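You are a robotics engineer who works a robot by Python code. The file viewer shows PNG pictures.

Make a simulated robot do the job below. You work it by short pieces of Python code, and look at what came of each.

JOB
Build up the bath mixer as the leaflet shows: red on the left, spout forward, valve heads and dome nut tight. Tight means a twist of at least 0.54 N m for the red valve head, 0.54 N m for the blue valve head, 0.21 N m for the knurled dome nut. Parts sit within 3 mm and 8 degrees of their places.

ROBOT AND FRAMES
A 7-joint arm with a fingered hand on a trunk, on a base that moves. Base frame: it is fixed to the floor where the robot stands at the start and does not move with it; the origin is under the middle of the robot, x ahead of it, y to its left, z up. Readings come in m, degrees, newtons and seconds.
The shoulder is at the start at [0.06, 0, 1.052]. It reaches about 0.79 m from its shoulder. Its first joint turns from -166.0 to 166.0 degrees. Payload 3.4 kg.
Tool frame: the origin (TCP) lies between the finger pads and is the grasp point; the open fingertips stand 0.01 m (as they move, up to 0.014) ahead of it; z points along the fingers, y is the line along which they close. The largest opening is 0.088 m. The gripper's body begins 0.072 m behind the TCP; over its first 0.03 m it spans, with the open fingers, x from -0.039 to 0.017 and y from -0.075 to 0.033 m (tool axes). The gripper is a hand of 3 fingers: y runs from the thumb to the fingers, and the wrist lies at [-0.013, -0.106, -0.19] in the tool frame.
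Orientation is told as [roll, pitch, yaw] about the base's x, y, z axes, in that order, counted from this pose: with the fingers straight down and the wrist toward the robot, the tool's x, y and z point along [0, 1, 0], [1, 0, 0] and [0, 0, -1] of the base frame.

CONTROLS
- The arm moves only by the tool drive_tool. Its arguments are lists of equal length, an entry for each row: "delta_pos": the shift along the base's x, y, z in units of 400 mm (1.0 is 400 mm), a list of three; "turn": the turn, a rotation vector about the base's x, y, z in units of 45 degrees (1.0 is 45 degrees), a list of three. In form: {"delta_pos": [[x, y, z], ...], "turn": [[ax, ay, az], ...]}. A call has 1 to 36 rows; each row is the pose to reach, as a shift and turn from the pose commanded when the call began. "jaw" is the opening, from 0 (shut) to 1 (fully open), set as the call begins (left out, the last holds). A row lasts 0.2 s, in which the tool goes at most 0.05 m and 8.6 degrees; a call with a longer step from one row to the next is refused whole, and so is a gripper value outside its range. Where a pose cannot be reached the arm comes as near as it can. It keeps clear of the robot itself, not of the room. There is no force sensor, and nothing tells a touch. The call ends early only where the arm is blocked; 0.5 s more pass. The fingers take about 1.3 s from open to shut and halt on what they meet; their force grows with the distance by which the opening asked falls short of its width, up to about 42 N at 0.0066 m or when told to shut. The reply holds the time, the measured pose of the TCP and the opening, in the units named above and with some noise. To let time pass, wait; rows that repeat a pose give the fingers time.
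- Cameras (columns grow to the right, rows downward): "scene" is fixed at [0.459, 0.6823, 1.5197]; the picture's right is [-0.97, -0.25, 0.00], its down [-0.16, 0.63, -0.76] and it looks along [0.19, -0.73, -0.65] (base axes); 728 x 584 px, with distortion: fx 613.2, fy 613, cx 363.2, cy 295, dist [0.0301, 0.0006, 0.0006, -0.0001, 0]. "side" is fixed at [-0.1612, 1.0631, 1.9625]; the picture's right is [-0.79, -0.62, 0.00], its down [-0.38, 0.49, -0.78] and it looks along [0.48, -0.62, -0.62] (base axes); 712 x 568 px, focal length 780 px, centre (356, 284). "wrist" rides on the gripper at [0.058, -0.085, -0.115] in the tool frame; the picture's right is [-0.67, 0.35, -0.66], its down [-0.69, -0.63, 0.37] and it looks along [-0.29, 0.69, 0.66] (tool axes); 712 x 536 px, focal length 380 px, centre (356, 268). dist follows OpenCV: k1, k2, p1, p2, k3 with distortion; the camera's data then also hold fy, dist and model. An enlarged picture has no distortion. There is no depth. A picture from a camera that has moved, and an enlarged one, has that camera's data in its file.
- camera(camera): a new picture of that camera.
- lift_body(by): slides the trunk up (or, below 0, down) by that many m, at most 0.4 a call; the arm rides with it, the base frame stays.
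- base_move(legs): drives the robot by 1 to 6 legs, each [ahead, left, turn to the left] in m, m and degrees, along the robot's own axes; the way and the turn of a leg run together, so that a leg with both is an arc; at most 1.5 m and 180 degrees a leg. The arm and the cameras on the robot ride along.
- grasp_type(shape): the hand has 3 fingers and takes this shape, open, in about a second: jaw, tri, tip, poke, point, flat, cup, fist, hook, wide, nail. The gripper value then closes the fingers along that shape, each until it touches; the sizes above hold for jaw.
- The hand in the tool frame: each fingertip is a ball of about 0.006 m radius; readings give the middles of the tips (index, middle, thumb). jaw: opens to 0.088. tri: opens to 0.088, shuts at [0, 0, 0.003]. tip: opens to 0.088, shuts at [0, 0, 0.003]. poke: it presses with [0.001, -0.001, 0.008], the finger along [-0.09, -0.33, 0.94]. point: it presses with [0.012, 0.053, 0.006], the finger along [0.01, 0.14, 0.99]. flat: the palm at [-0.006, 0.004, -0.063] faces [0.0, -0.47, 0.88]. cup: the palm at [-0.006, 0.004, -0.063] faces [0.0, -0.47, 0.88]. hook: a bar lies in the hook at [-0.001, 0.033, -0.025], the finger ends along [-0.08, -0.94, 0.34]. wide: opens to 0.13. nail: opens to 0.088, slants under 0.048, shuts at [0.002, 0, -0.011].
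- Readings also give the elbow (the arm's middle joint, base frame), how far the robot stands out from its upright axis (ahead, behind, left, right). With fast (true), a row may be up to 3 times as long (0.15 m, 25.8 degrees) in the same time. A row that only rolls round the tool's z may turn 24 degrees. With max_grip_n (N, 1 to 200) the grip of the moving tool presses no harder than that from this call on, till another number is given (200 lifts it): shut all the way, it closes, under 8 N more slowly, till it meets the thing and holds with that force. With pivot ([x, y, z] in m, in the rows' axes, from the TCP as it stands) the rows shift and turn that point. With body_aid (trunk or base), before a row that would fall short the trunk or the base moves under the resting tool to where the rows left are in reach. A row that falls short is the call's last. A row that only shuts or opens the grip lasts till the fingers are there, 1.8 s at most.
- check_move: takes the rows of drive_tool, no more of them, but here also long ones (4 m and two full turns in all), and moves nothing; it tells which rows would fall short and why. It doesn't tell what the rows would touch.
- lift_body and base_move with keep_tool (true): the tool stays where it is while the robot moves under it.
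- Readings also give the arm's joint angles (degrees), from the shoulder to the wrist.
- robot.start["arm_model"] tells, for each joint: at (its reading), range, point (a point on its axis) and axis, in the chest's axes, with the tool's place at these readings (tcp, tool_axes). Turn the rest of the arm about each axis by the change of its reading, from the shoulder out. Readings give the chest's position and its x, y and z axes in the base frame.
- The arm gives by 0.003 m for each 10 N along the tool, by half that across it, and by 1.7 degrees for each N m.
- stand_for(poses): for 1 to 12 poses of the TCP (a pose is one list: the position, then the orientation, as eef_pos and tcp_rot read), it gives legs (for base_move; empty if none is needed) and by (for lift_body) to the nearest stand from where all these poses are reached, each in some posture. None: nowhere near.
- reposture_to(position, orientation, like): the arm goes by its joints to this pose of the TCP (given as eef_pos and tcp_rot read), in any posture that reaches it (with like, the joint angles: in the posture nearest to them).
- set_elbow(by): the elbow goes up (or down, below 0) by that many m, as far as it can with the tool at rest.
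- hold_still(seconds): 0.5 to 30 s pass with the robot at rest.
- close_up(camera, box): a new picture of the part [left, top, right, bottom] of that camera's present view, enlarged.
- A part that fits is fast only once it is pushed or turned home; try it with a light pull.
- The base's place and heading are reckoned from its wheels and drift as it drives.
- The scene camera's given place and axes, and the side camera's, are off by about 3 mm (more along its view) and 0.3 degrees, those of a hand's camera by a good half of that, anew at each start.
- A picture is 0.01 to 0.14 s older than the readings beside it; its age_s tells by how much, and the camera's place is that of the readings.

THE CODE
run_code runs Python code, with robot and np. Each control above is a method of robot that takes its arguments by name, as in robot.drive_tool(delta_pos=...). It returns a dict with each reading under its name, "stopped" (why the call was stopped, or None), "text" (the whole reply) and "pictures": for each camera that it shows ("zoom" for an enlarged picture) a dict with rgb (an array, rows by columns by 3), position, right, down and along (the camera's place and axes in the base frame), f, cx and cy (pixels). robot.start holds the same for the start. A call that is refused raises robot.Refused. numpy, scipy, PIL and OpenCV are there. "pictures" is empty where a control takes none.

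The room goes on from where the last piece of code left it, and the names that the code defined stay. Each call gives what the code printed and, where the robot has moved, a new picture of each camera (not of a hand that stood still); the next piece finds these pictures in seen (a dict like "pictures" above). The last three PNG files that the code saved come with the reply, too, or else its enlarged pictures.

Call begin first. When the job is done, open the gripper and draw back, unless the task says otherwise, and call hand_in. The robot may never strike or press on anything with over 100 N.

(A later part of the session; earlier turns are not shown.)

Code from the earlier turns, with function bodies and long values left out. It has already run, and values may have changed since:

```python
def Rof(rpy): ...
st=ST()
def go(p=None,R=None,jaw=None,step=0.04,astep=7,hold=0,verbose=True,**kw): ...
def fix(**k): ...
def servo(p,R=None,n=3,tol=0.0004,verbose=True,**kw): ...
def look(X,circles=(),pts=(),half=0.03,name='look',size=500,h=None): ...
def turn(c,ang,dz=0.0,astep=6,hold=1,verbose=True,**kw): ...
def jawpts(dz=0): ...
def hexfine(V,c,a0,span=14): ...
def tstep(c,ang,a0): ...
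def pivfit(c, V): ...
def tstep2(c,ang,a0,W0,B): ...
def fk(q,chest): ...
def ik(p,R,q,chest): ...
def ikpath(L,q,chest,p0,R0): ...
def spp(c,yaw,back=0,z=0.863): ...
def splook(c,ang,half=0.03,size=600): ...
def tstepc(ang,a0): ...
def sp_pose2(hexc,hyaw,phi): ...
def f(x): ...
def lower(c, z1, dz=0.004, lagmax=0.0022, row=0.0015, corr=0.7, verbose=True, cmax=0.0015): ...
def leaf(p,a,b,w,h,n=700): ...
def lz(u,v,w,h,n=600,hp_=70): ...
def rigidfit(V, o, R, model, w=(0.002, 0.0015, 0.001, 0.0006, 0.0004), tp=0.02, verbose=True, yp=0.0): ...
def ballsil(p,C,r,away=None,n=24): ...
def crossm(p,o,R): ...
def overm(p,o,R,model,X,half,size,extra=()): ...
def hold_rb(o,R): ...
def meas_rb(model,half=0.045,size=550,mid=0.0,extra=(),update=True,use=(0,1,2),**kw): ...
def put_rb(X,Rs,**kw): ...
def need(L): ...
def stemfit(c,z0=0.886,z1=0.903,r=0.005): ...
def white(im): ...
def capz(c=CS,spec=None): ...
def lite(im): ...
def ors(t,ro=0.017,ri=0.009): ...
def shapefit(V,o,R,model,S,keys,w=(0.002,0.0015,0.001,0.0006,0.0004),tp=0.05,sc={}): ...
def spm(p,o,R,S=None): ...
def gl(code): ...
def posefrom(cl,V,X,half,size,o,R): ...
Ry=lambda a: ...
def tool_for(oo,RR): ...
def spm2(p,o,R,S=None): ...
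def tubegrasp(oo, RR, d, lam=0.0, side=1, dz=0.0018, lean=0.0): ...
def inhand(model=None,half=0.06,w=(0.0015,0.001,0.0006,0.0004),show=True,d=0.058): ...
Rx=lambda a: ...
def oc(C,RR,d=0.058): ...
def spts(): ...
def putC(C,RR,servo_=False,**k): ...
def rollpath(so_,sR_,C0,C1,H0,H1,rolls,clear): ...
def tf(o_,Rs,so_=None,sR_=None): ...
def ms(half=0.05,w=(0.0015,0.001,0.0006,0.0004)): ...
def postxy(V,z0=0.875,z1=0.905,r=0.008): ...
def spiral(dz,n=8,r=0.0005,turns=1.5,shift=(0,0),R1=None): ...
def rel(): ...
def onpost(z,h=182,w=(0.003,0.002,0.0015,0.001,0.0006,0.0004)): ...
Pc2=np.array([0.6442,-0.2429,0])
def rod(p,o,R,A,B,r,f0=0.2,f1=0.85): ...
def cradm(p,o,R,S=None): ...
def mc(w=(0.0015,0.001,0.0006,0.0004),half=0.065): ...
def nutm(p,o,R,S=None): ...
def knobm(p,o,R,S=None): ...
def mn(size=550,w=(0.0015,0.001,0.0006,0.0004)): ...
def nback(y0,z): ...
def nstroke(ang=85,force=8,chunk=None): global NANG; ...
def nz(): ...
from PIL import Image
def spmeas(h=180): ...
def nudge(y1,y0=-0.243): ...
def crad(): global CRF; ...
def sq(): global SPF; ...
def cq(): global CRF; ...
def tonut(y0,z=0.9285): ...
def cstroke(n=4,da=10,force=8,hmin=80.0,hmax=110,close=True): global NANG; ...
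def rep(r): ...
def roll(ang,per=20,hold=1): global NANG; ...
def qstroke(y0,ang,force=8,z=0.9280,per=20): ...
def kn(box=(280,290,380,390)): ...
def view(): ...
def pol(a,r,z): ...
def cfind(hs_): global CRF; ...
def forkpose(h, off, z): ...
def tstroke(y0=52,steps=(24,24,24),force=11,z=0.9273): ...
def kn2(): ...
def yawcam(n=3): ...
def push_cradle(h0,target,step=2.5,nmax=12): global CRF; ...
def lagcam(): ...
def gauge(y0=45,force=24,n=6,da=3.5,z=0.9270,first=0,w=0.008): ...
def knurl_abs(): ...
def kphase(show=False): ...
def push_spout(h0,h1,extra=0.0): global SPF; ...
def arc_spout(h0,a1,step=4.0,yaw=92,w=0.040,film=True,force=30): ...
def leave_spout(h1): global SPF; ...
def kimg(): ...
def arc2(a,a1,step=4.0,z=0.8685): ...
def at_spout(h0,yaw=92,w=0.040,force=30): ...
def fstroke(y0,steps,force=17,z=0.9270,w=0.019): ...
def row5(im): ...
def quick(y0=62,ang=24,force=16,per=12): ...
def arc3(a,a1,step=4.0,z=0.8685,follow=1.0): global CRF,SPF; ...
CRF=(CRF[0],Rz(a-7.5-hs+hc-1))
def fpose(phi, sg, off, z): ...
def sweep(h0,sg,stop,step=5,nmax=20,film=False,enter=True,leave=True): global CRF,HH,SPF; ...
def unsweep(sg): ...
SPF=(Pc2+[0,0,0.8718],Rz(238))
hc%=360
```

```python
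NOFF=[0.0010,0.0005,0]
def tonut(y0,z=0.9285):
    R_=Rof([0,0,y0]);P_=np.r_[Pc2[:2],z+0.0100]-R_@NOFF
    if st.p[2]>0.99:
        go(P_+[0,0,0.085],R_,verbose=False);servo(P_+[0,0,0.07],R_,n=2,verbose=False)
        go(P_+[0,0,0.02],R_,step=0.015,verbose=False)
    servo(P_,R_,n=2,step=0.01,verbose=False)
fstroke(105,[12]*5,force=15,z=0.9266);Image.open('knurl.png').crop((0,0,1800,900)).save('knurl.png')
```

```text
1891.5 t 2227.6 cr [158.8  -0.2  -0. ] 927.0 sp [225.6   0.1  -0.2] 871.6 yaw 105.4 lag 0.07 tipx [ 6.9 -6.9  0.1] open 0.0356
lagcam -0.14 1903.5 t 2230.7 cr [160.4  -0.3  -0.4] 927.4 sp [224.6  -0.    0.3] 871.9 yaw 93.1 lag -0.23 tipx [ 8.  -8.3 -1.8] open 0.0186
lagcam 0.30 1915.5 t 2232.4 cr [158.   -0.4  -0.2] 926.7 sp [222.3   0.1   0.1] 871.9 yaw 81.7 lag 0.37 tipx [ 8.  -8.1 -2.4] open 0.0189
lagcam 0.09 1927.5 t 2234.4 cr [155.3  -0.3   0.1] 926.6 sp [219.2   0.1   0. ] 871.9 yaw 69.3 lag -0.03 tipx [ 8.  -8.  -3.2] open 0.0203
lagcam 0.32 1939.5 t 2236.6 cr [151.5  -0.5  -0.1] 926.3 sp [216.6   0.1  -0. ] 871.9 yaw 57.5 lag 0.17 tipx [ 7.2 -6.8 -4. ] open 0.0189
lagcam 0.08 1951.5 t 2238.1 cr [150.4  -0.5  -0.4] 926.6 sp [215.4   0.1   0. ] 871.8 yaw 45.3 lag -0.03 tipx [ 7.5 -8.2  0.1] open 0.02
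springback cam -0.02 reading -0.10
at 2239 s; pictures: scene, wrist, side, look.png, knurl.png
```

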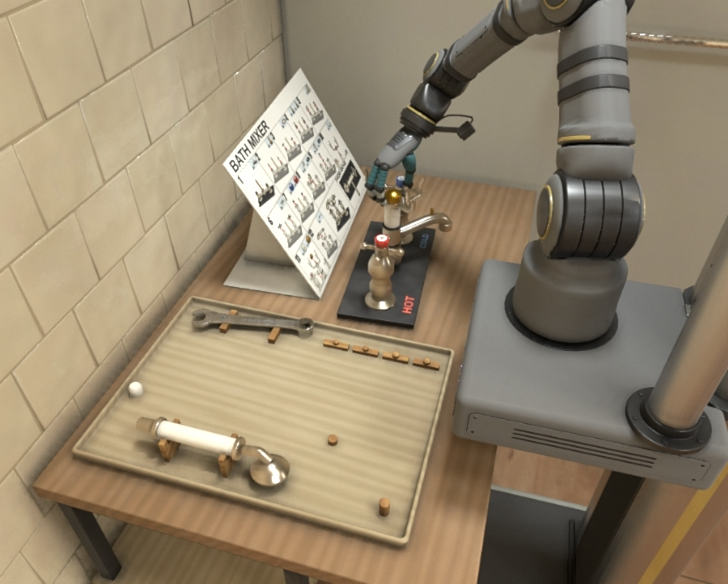

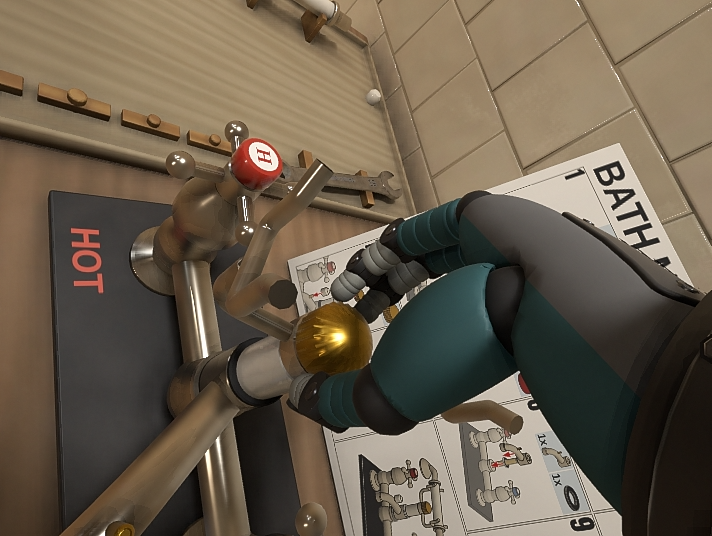

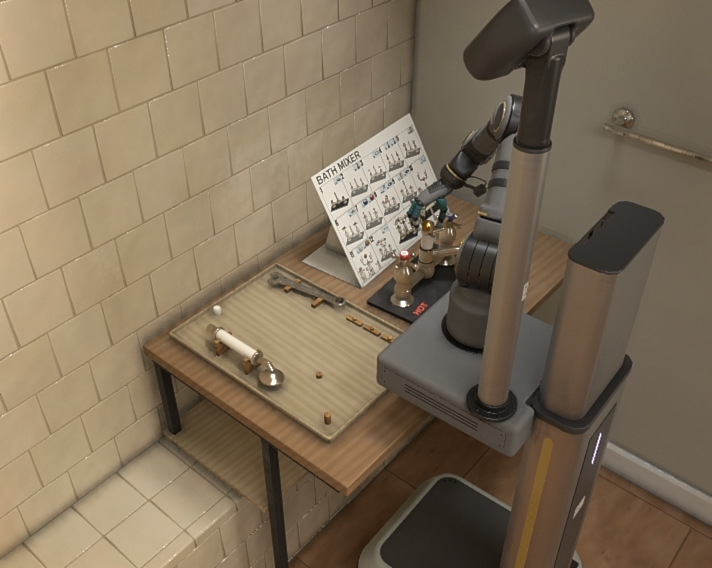

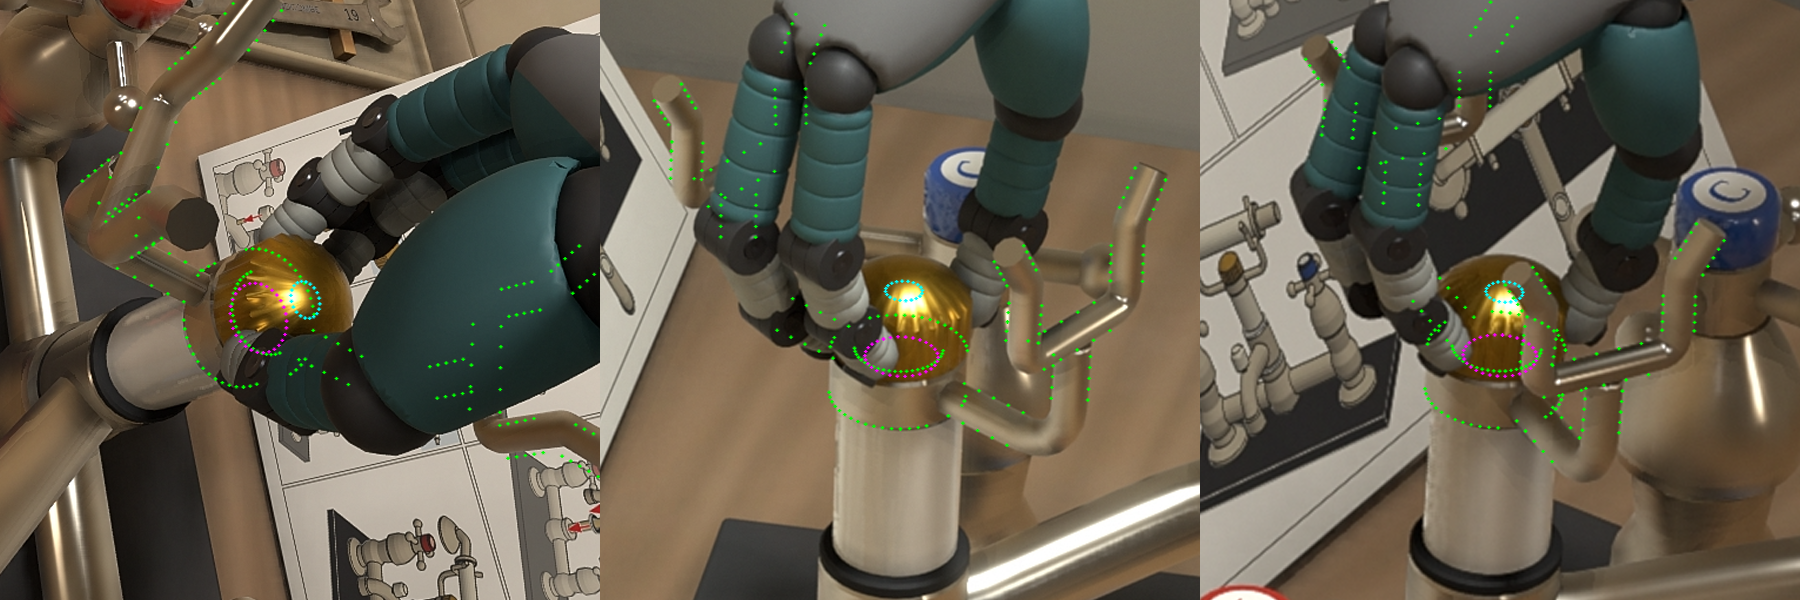

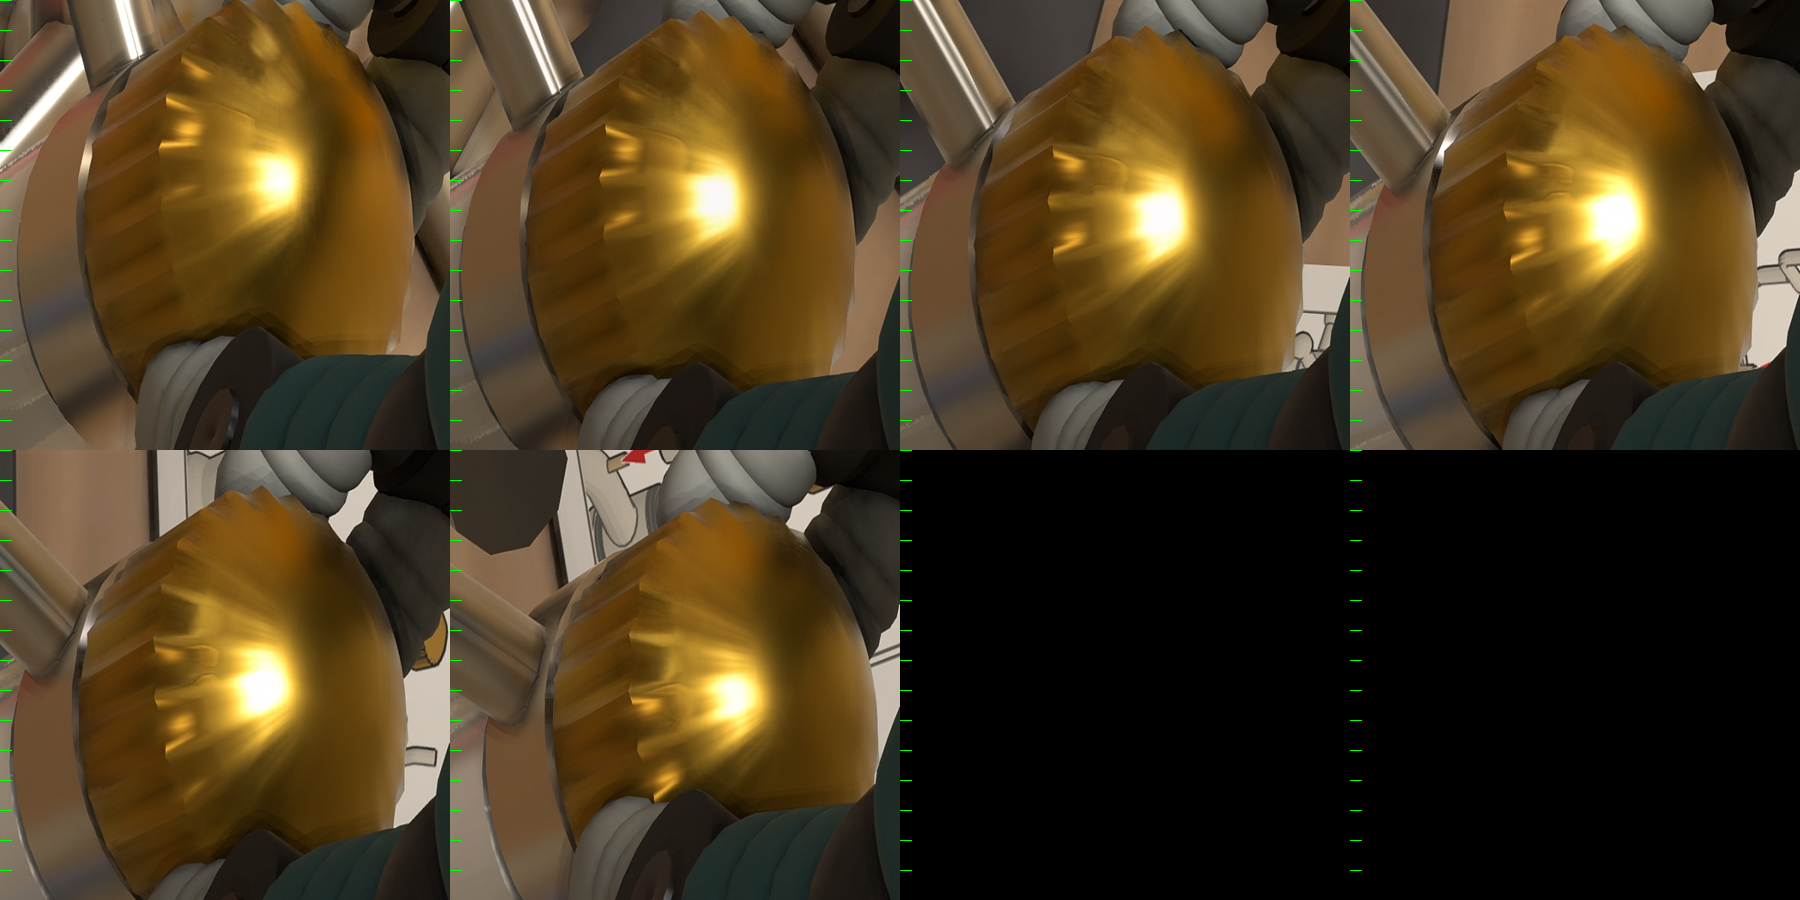

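```python
NOFF=[0.0002,0.0005,0]
fix(verbose=False);turn(Pc2,15,astep=8,verbose=False,hold=0);tonut(80,0.9272);NZ=0.927;print(nz())
V=look(Pc2+[0,0,0.925],half=0.03,name='gap',size=600)
fstroke(95,[8]*5,force=15,z=0.9272);Image.open('knurl.png').crop((0,0,1800,900)).save('knurl.png')
Image.open('gap.png').save('gap2.png')
```

```text
nut [ -0.1    0.74 927.13] hb [ 0.4  0.7 10.4] lag [0. 0. 0.] yaw 80.2 tips [  7.2  24.4   2.5  -7.6  24.1   3.5  -0.1 -25.5   3.2]
0.9271342753606104
1951.5 t 2244.1 cr [150.5  -0.3  -0.3] 927.1 sp [214.9   0.   -0.1] 871.8 yaw 95.1 lag -0.09 tipx [ 7.2 -7.6 -0.1] open 0.0345
lagcam -0.18 1959.5 t 2246.6 cr [147.2   0.7   1. ] 926.0 sp [211.7  -0.1   0.5] 871.3 yaw 86.9 lag -0.29 tipx [ 8.3 -8.   3.2] open 0.0208
lagcam -0.24 1967.5 t 2249.9 cr [147.8  -0.4  -0.3] 926.8 sp [212.2  -0.    0.1] 871.7 yaw 78.9 lag -0.29 tipx [ 8.4 -8.   0.5] open 0.0195
lagcam 0.03 1975.5 t 2251.2 cr [148.6  -1.3   0.8] 924.9 sp [211.3   0.1   0.1] 871.9 yaw 71.1 lag -0.09 tipx [ 8.4 -6.6  0.5] open 0.0196
lagcam -0.19 1983.5 t 2252.4 cr [143.1  -0.5  -0.1] 926.8 sp [209.9   0.1   0.1] 872.0 yaw 62.8 lag -0.39 tipx [ 8.6 -6.8  0.5] open 0.0191
lagcam -0.40 1991.5 t 2253.7 cr [142.6  -0.5  -0. ] 926.7 sp [208.7   0.1  -0.2] 871.8 yaw 54.7 lag -0.49 tipx [ 7.5 -8.1  0. ] open 0.0172
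springback cam -0.01 reading 0.00
at 2255 s; pictures: scene, wrist, side, look.png, knurl.png, gap2.png
```

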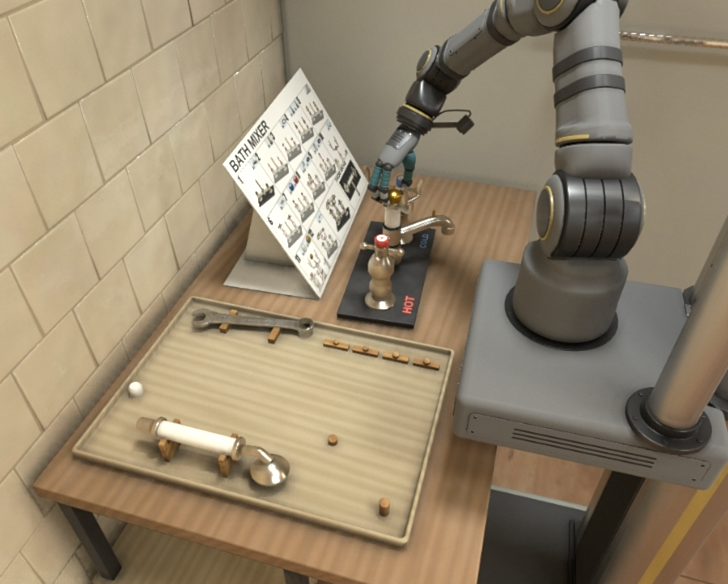

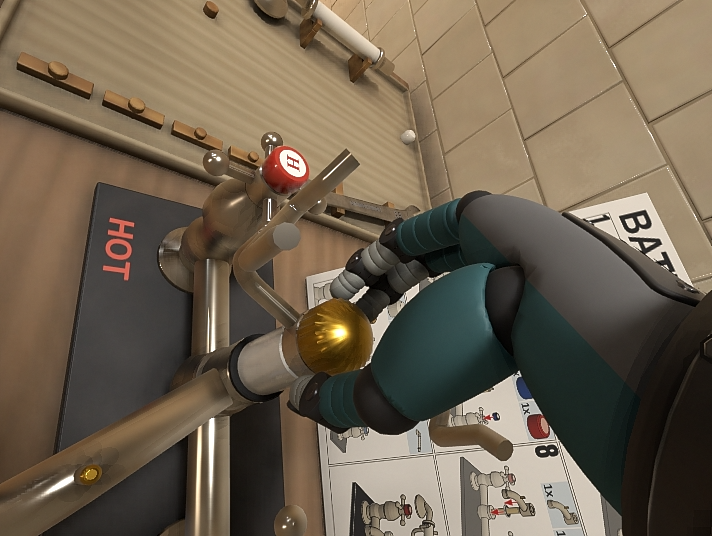

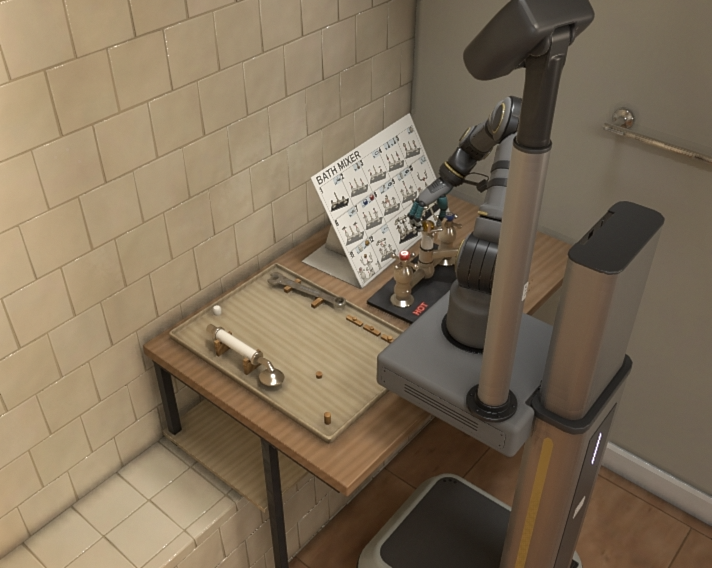

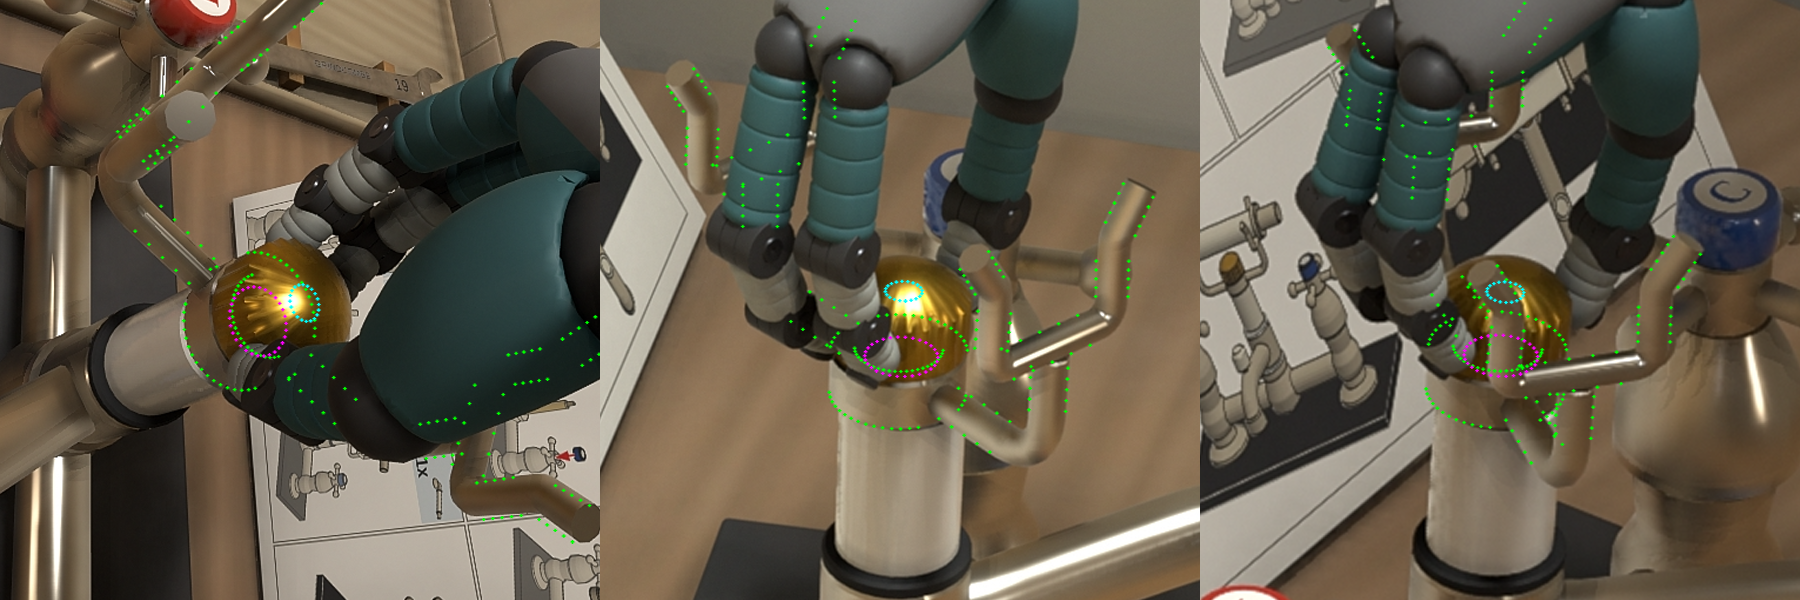

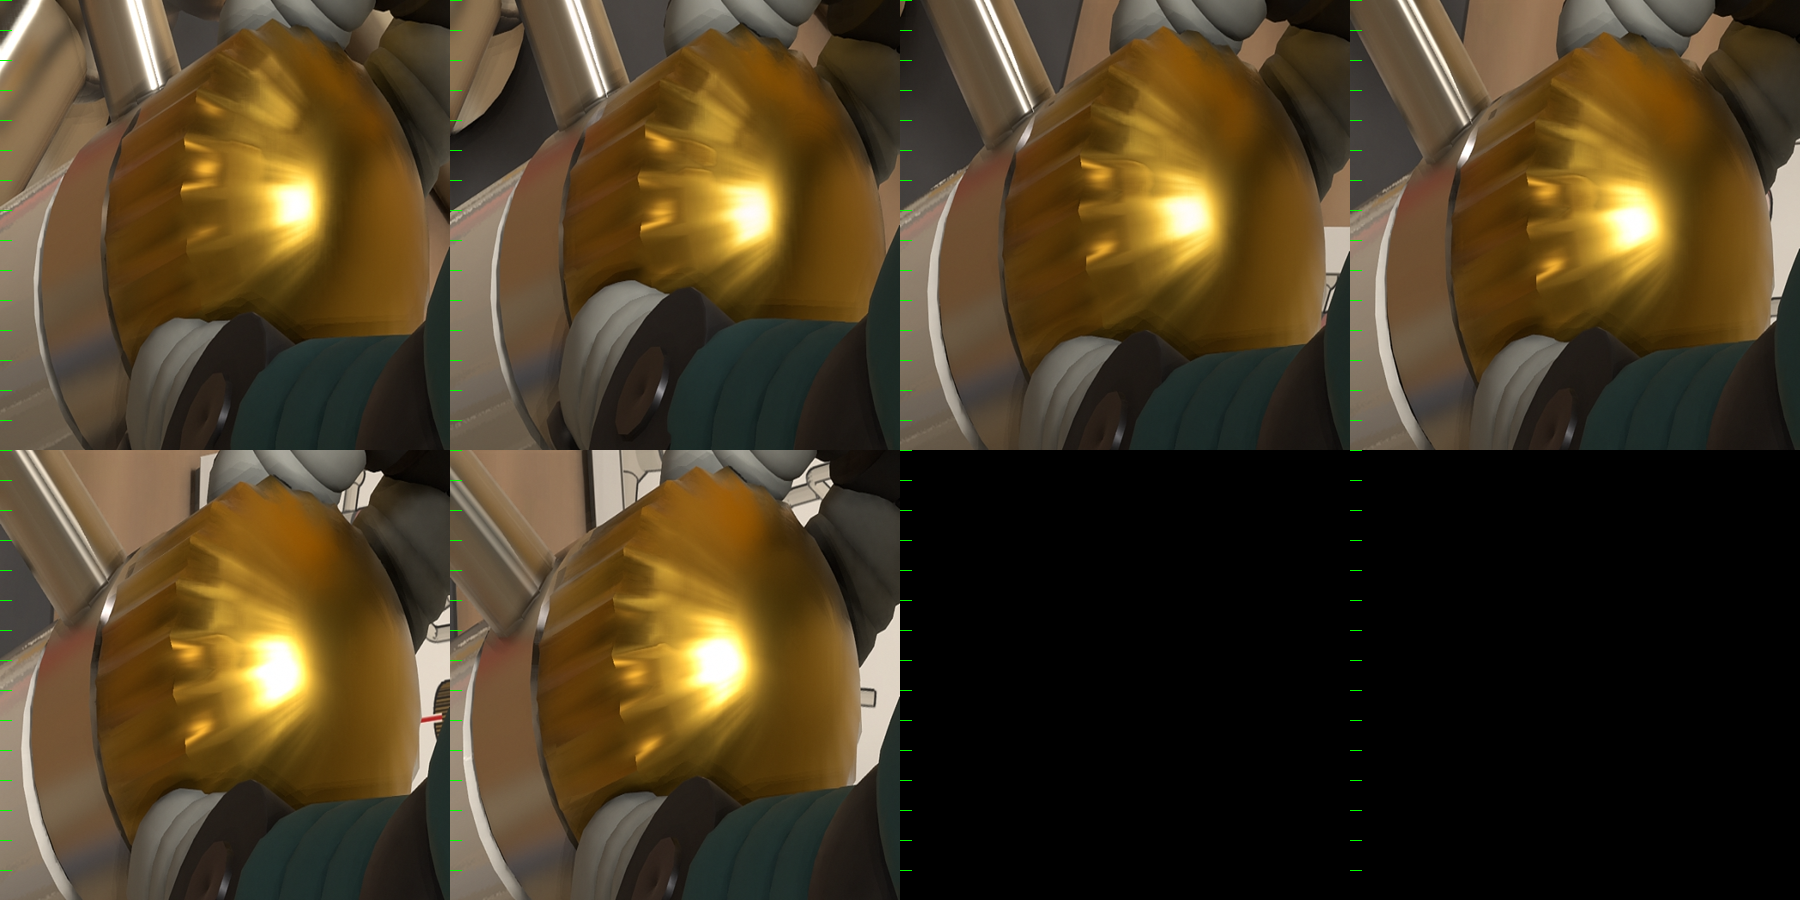

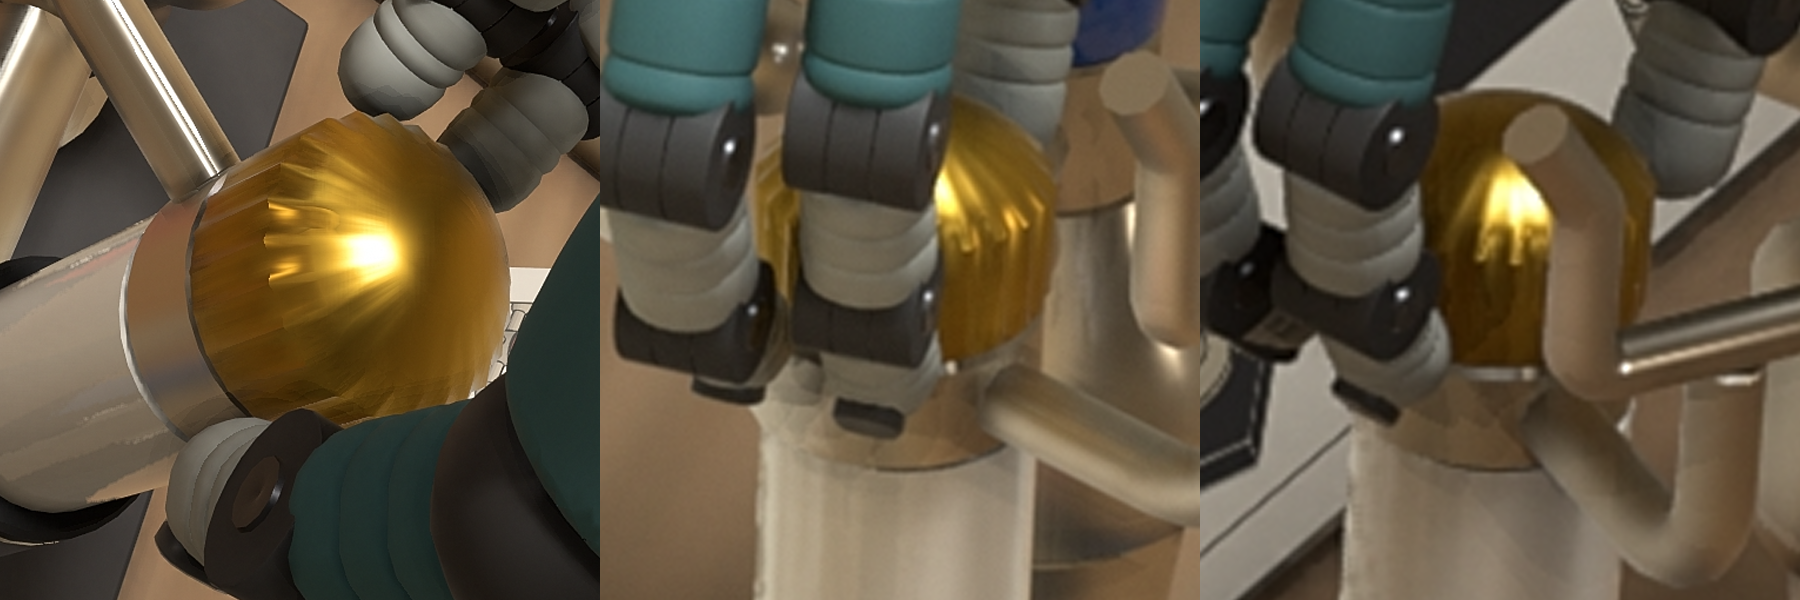

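```python
fix(verbose=False);go(st.p+[0,0,0.085],step=0.02,verbose=False)
hc,hs=view();ims=[]
for i in range(4):
    r=robot.hold_still(seconds=2);st.last=r
    e,z=cq();s,zs=sq();print(r['time_s'],np.round(e,2),np.round(CRF[0]*1e3,2),np.round(s,2),np.round(SPF[0]*1e3,2),kphase())
    look(Pc2+[0,0,0.89],half=0.06,name='gap',size=450);ims.append(np.array(Image.open('gap.png'))[:,:,:3])
Image.fromarray(np.vstack(ims[::3])).save('cmp.png')
```

```text
VIEW cradle [144.65  -0.25  -0.15] 926.7 spout [209.72   0.03  -0.28] 871.7
2261.6 [144.69  -0.21  -0.07] [ 644.95 -242.42  926.69] [209.79   0.04  -0.18] [ 643.57 -243.1   871.73] [(np.float64(3.6), np.float64(0.011)), (np.float64(14.2), np.float64(0.017)), (np.float64(11.0), np.float64(0.007))]
2263.6 [144.66  -0.27  -0.17] [ 645.   -242.42  926.58] [209.77   0.02  -0.38] [ 643.63 -243.23  871.63] [(np.float64(3.5), np.float64(0.012)), (np.float64(14.1), np.float64(0.016)), (np.float64(11.2), np.float64(0.007))]
2265.6 [144.7   -0.23  -0.15] [ 644.97 -242.44  926.67] [209.74   0.04  -0.22] [ 643.63 -243.11  871.72] [(np.float64(3.6), np.float64(0.012)), (np.float64(14.2), np.float64(0.016)), (np.float64(11.2), np.float64(0.007))]
2267.6 [144.64  -0.26  -0.18] [ 645.   -242.46  926.58] [209.78   0.02  -0.13] [ 643.58 -243.15  871.68] [(np.float64(3.6), np.float64(0.012)), (np.float64(14.2), np.float64(0.016)), (np.float64(10.9), np.float64(0.007))]
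at 2268 s; pictures: scene, wrist, side, look.png, gap.png, cmp.png
```

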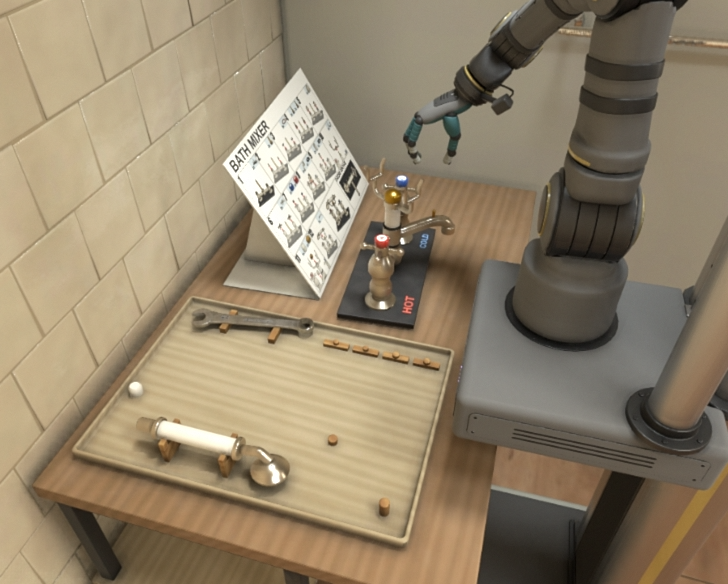

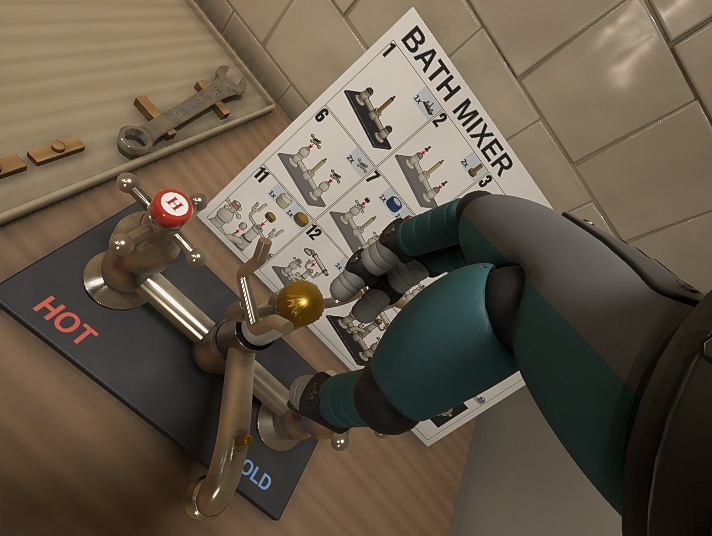

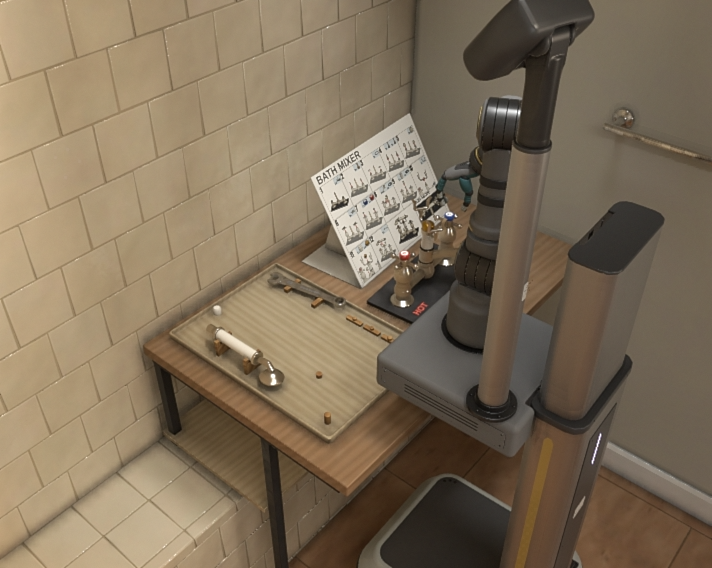

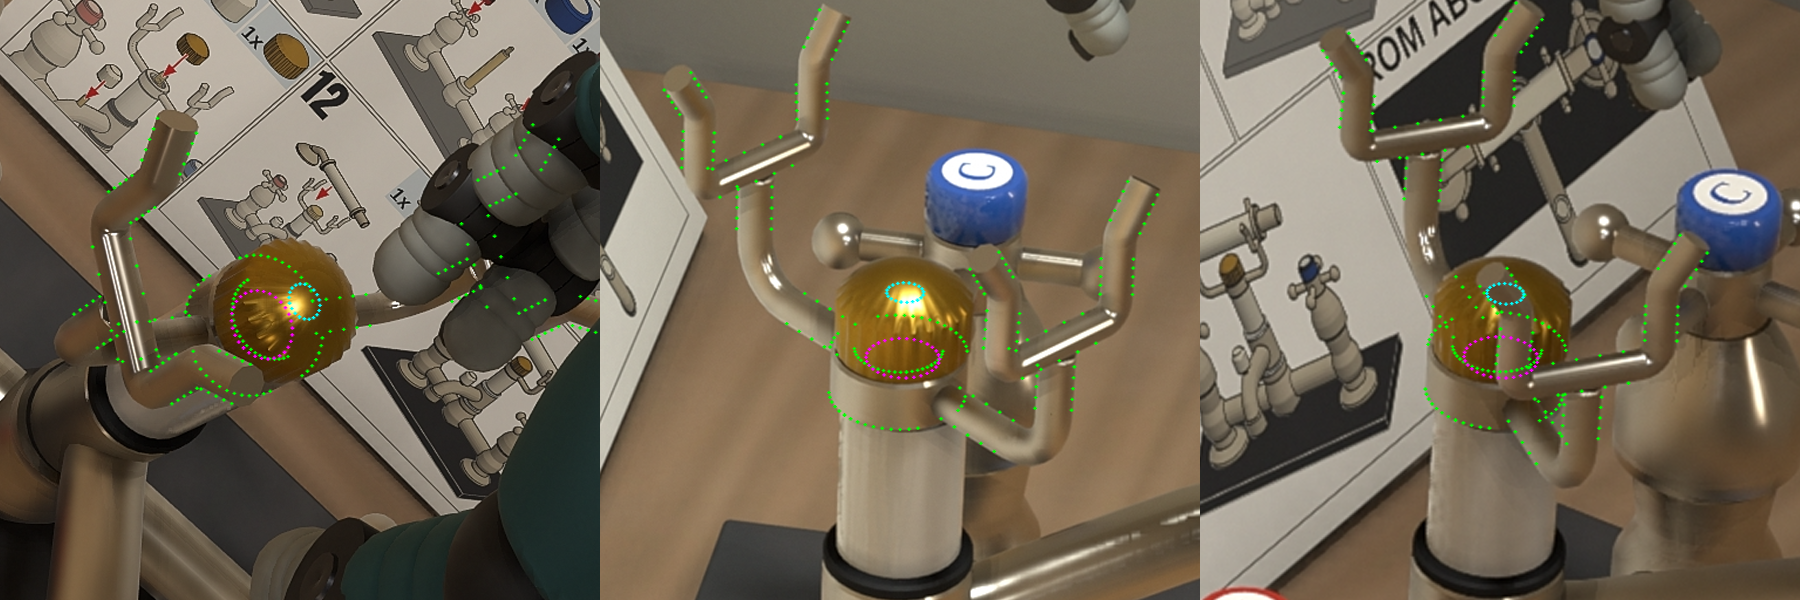

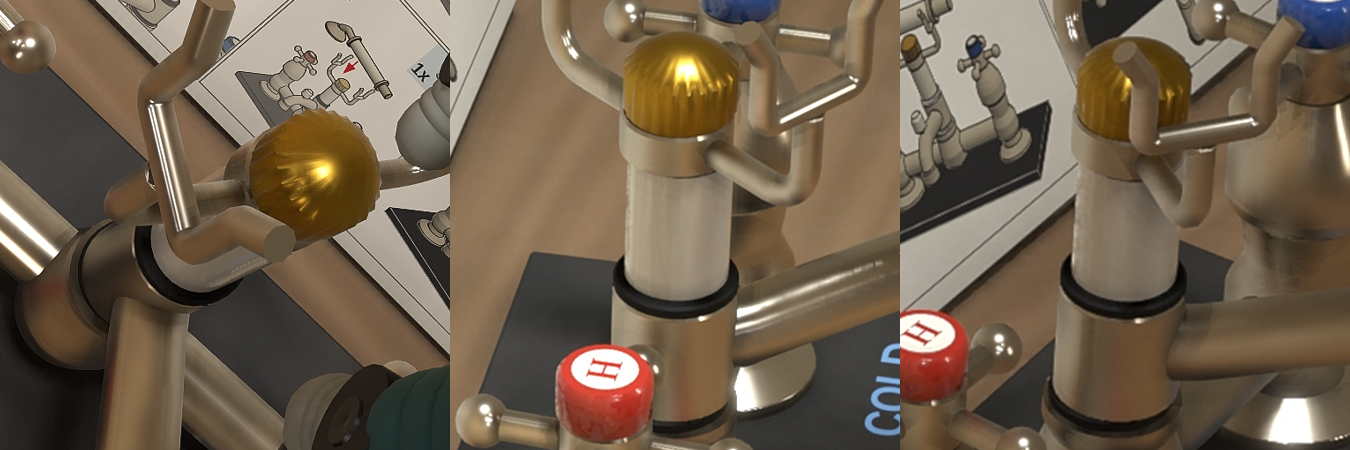

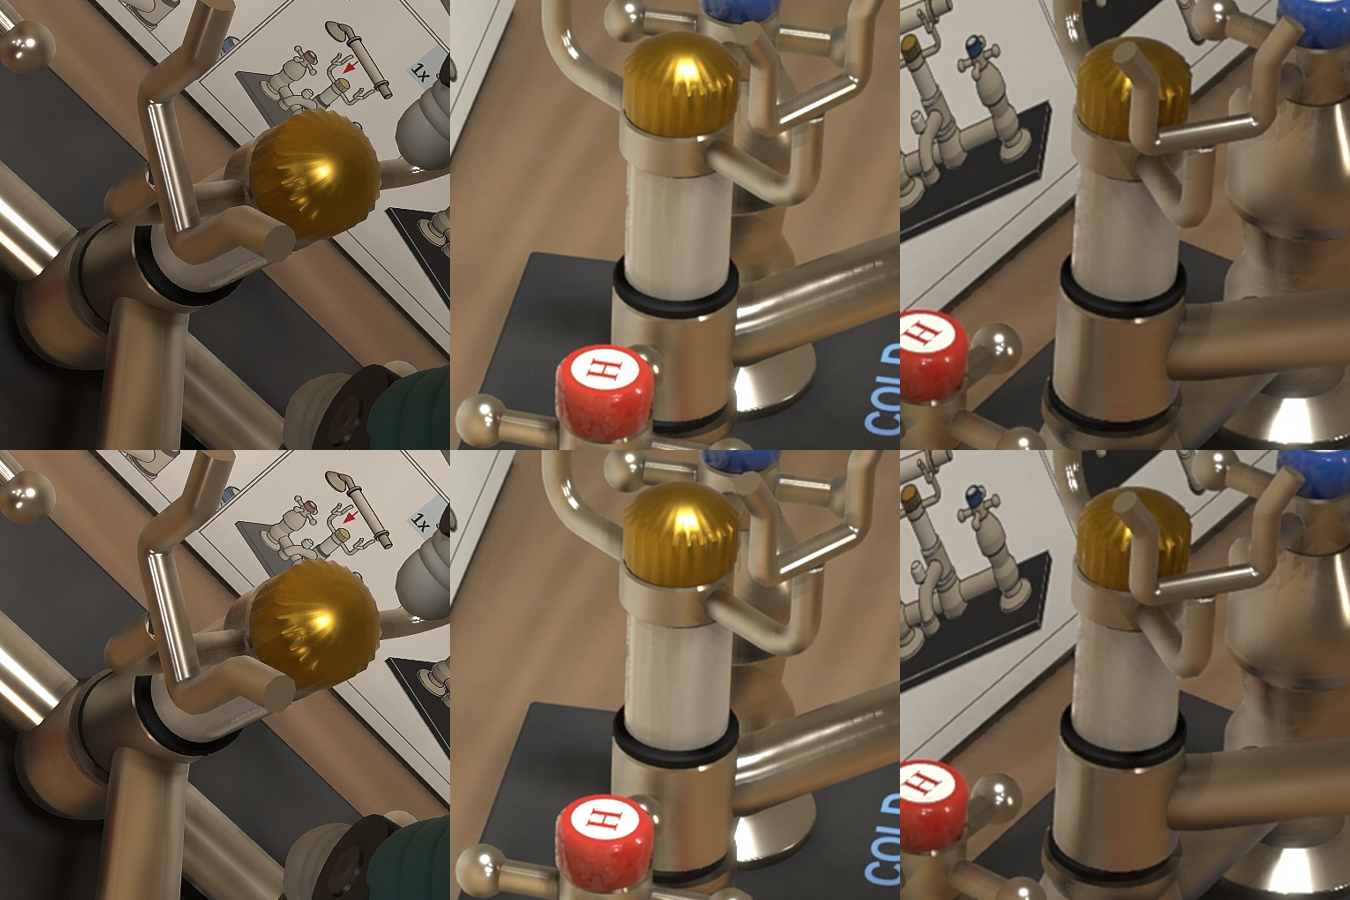

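```python
hc%=360
sweep(hc,-1,lambda c_,s_:(c_-(s_-91.0))*1.0,step=3.5,film=True,nmax=11,leave=False)
```

```text
132.1 cr [135.4   0.5   0.6] sp [201.6   0.2  -0. ] [ 0.9 -0.3 -0.2] [ 8.  43.1 -6.4 42.2] [-0.1, 0.0, 42.0]
128.6 cr [132.1  -0.3   0.1] sp [198.2   0.1   0.2] [ 0.9 -0.4 -0.3] [ 8.  43.1 -6.4 42.2] [0.3, -0.1, 38.3]
125.1 cr [129.3  -0.3  -0. ] sp [197.    0.1  -0.2] [ 0.6 -0.1 -0. ] [ 8.  43.1 -6.4 42.2] [0.1, -0.1, 34.9]
121.6 cr [125.5  -0.3  -0.1] sp [195.7   0.1  -0.5] [ 0.4 -0.7  0.3] [ 8.  43.1 -6.4 42.2] [0.1, -0.2, 31.2]
118.1 cr [122.3  -0.2  -0. ] sp [193.8   0.2   0.3] [ 1.4 -1.  -0.3] [ 8.  43.1 -6.4 42.2] [0.2, -0.4, 27.7]
114.6 cr [119.   -0.2   0.2] sp [190.6   0.2   0.5] [ 0.5 -0.9 -0.1] [ 8.  43.1 -6.4 42.2] [0.1, -0.3, 24.4]
111.1 cr [117.   -0.2   0.1] sp [188.6   0.2  -0. ] [ 1.1  0.1 -1. ] [ 8.  43.1 -6.4 42.2] [0.1, -0.3, 20.8]
107.6 cr [113.6  -0.2  -0.1] sp [185.3   0.2   0. ] [ 1.2 -0.2  0.1] [ 8.  43.1 -6.4 42.2] [-0.1, -0.2, 17.3]
104.1 cr [109.4  -0.2   0.1] sp [180.9   0.3  -0.3] [ 1.  -0.3 -0.2] [ 8.  43.1 -6.4 42.2] [-0.2, -0.2, 13.9]
100.6 cr [107.5  -0.2   0. ] sp [179.7   0.3  -0.1] [1.2 0.  0.2] [ 8.  43.1 -6.4 42.2] [-0.1, -0.1, 10.4]
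97.1 cr [105.4  -0.2   0. ] sp [178.5   0.3   0.2] [ 2.  -0.  -0.1] [ 7.8 43.8 -6.4 42.2] [-0.1, -0.1, 6.8]
at 2285 s; pictures: scene, wrist, side, look.png, film.png
```

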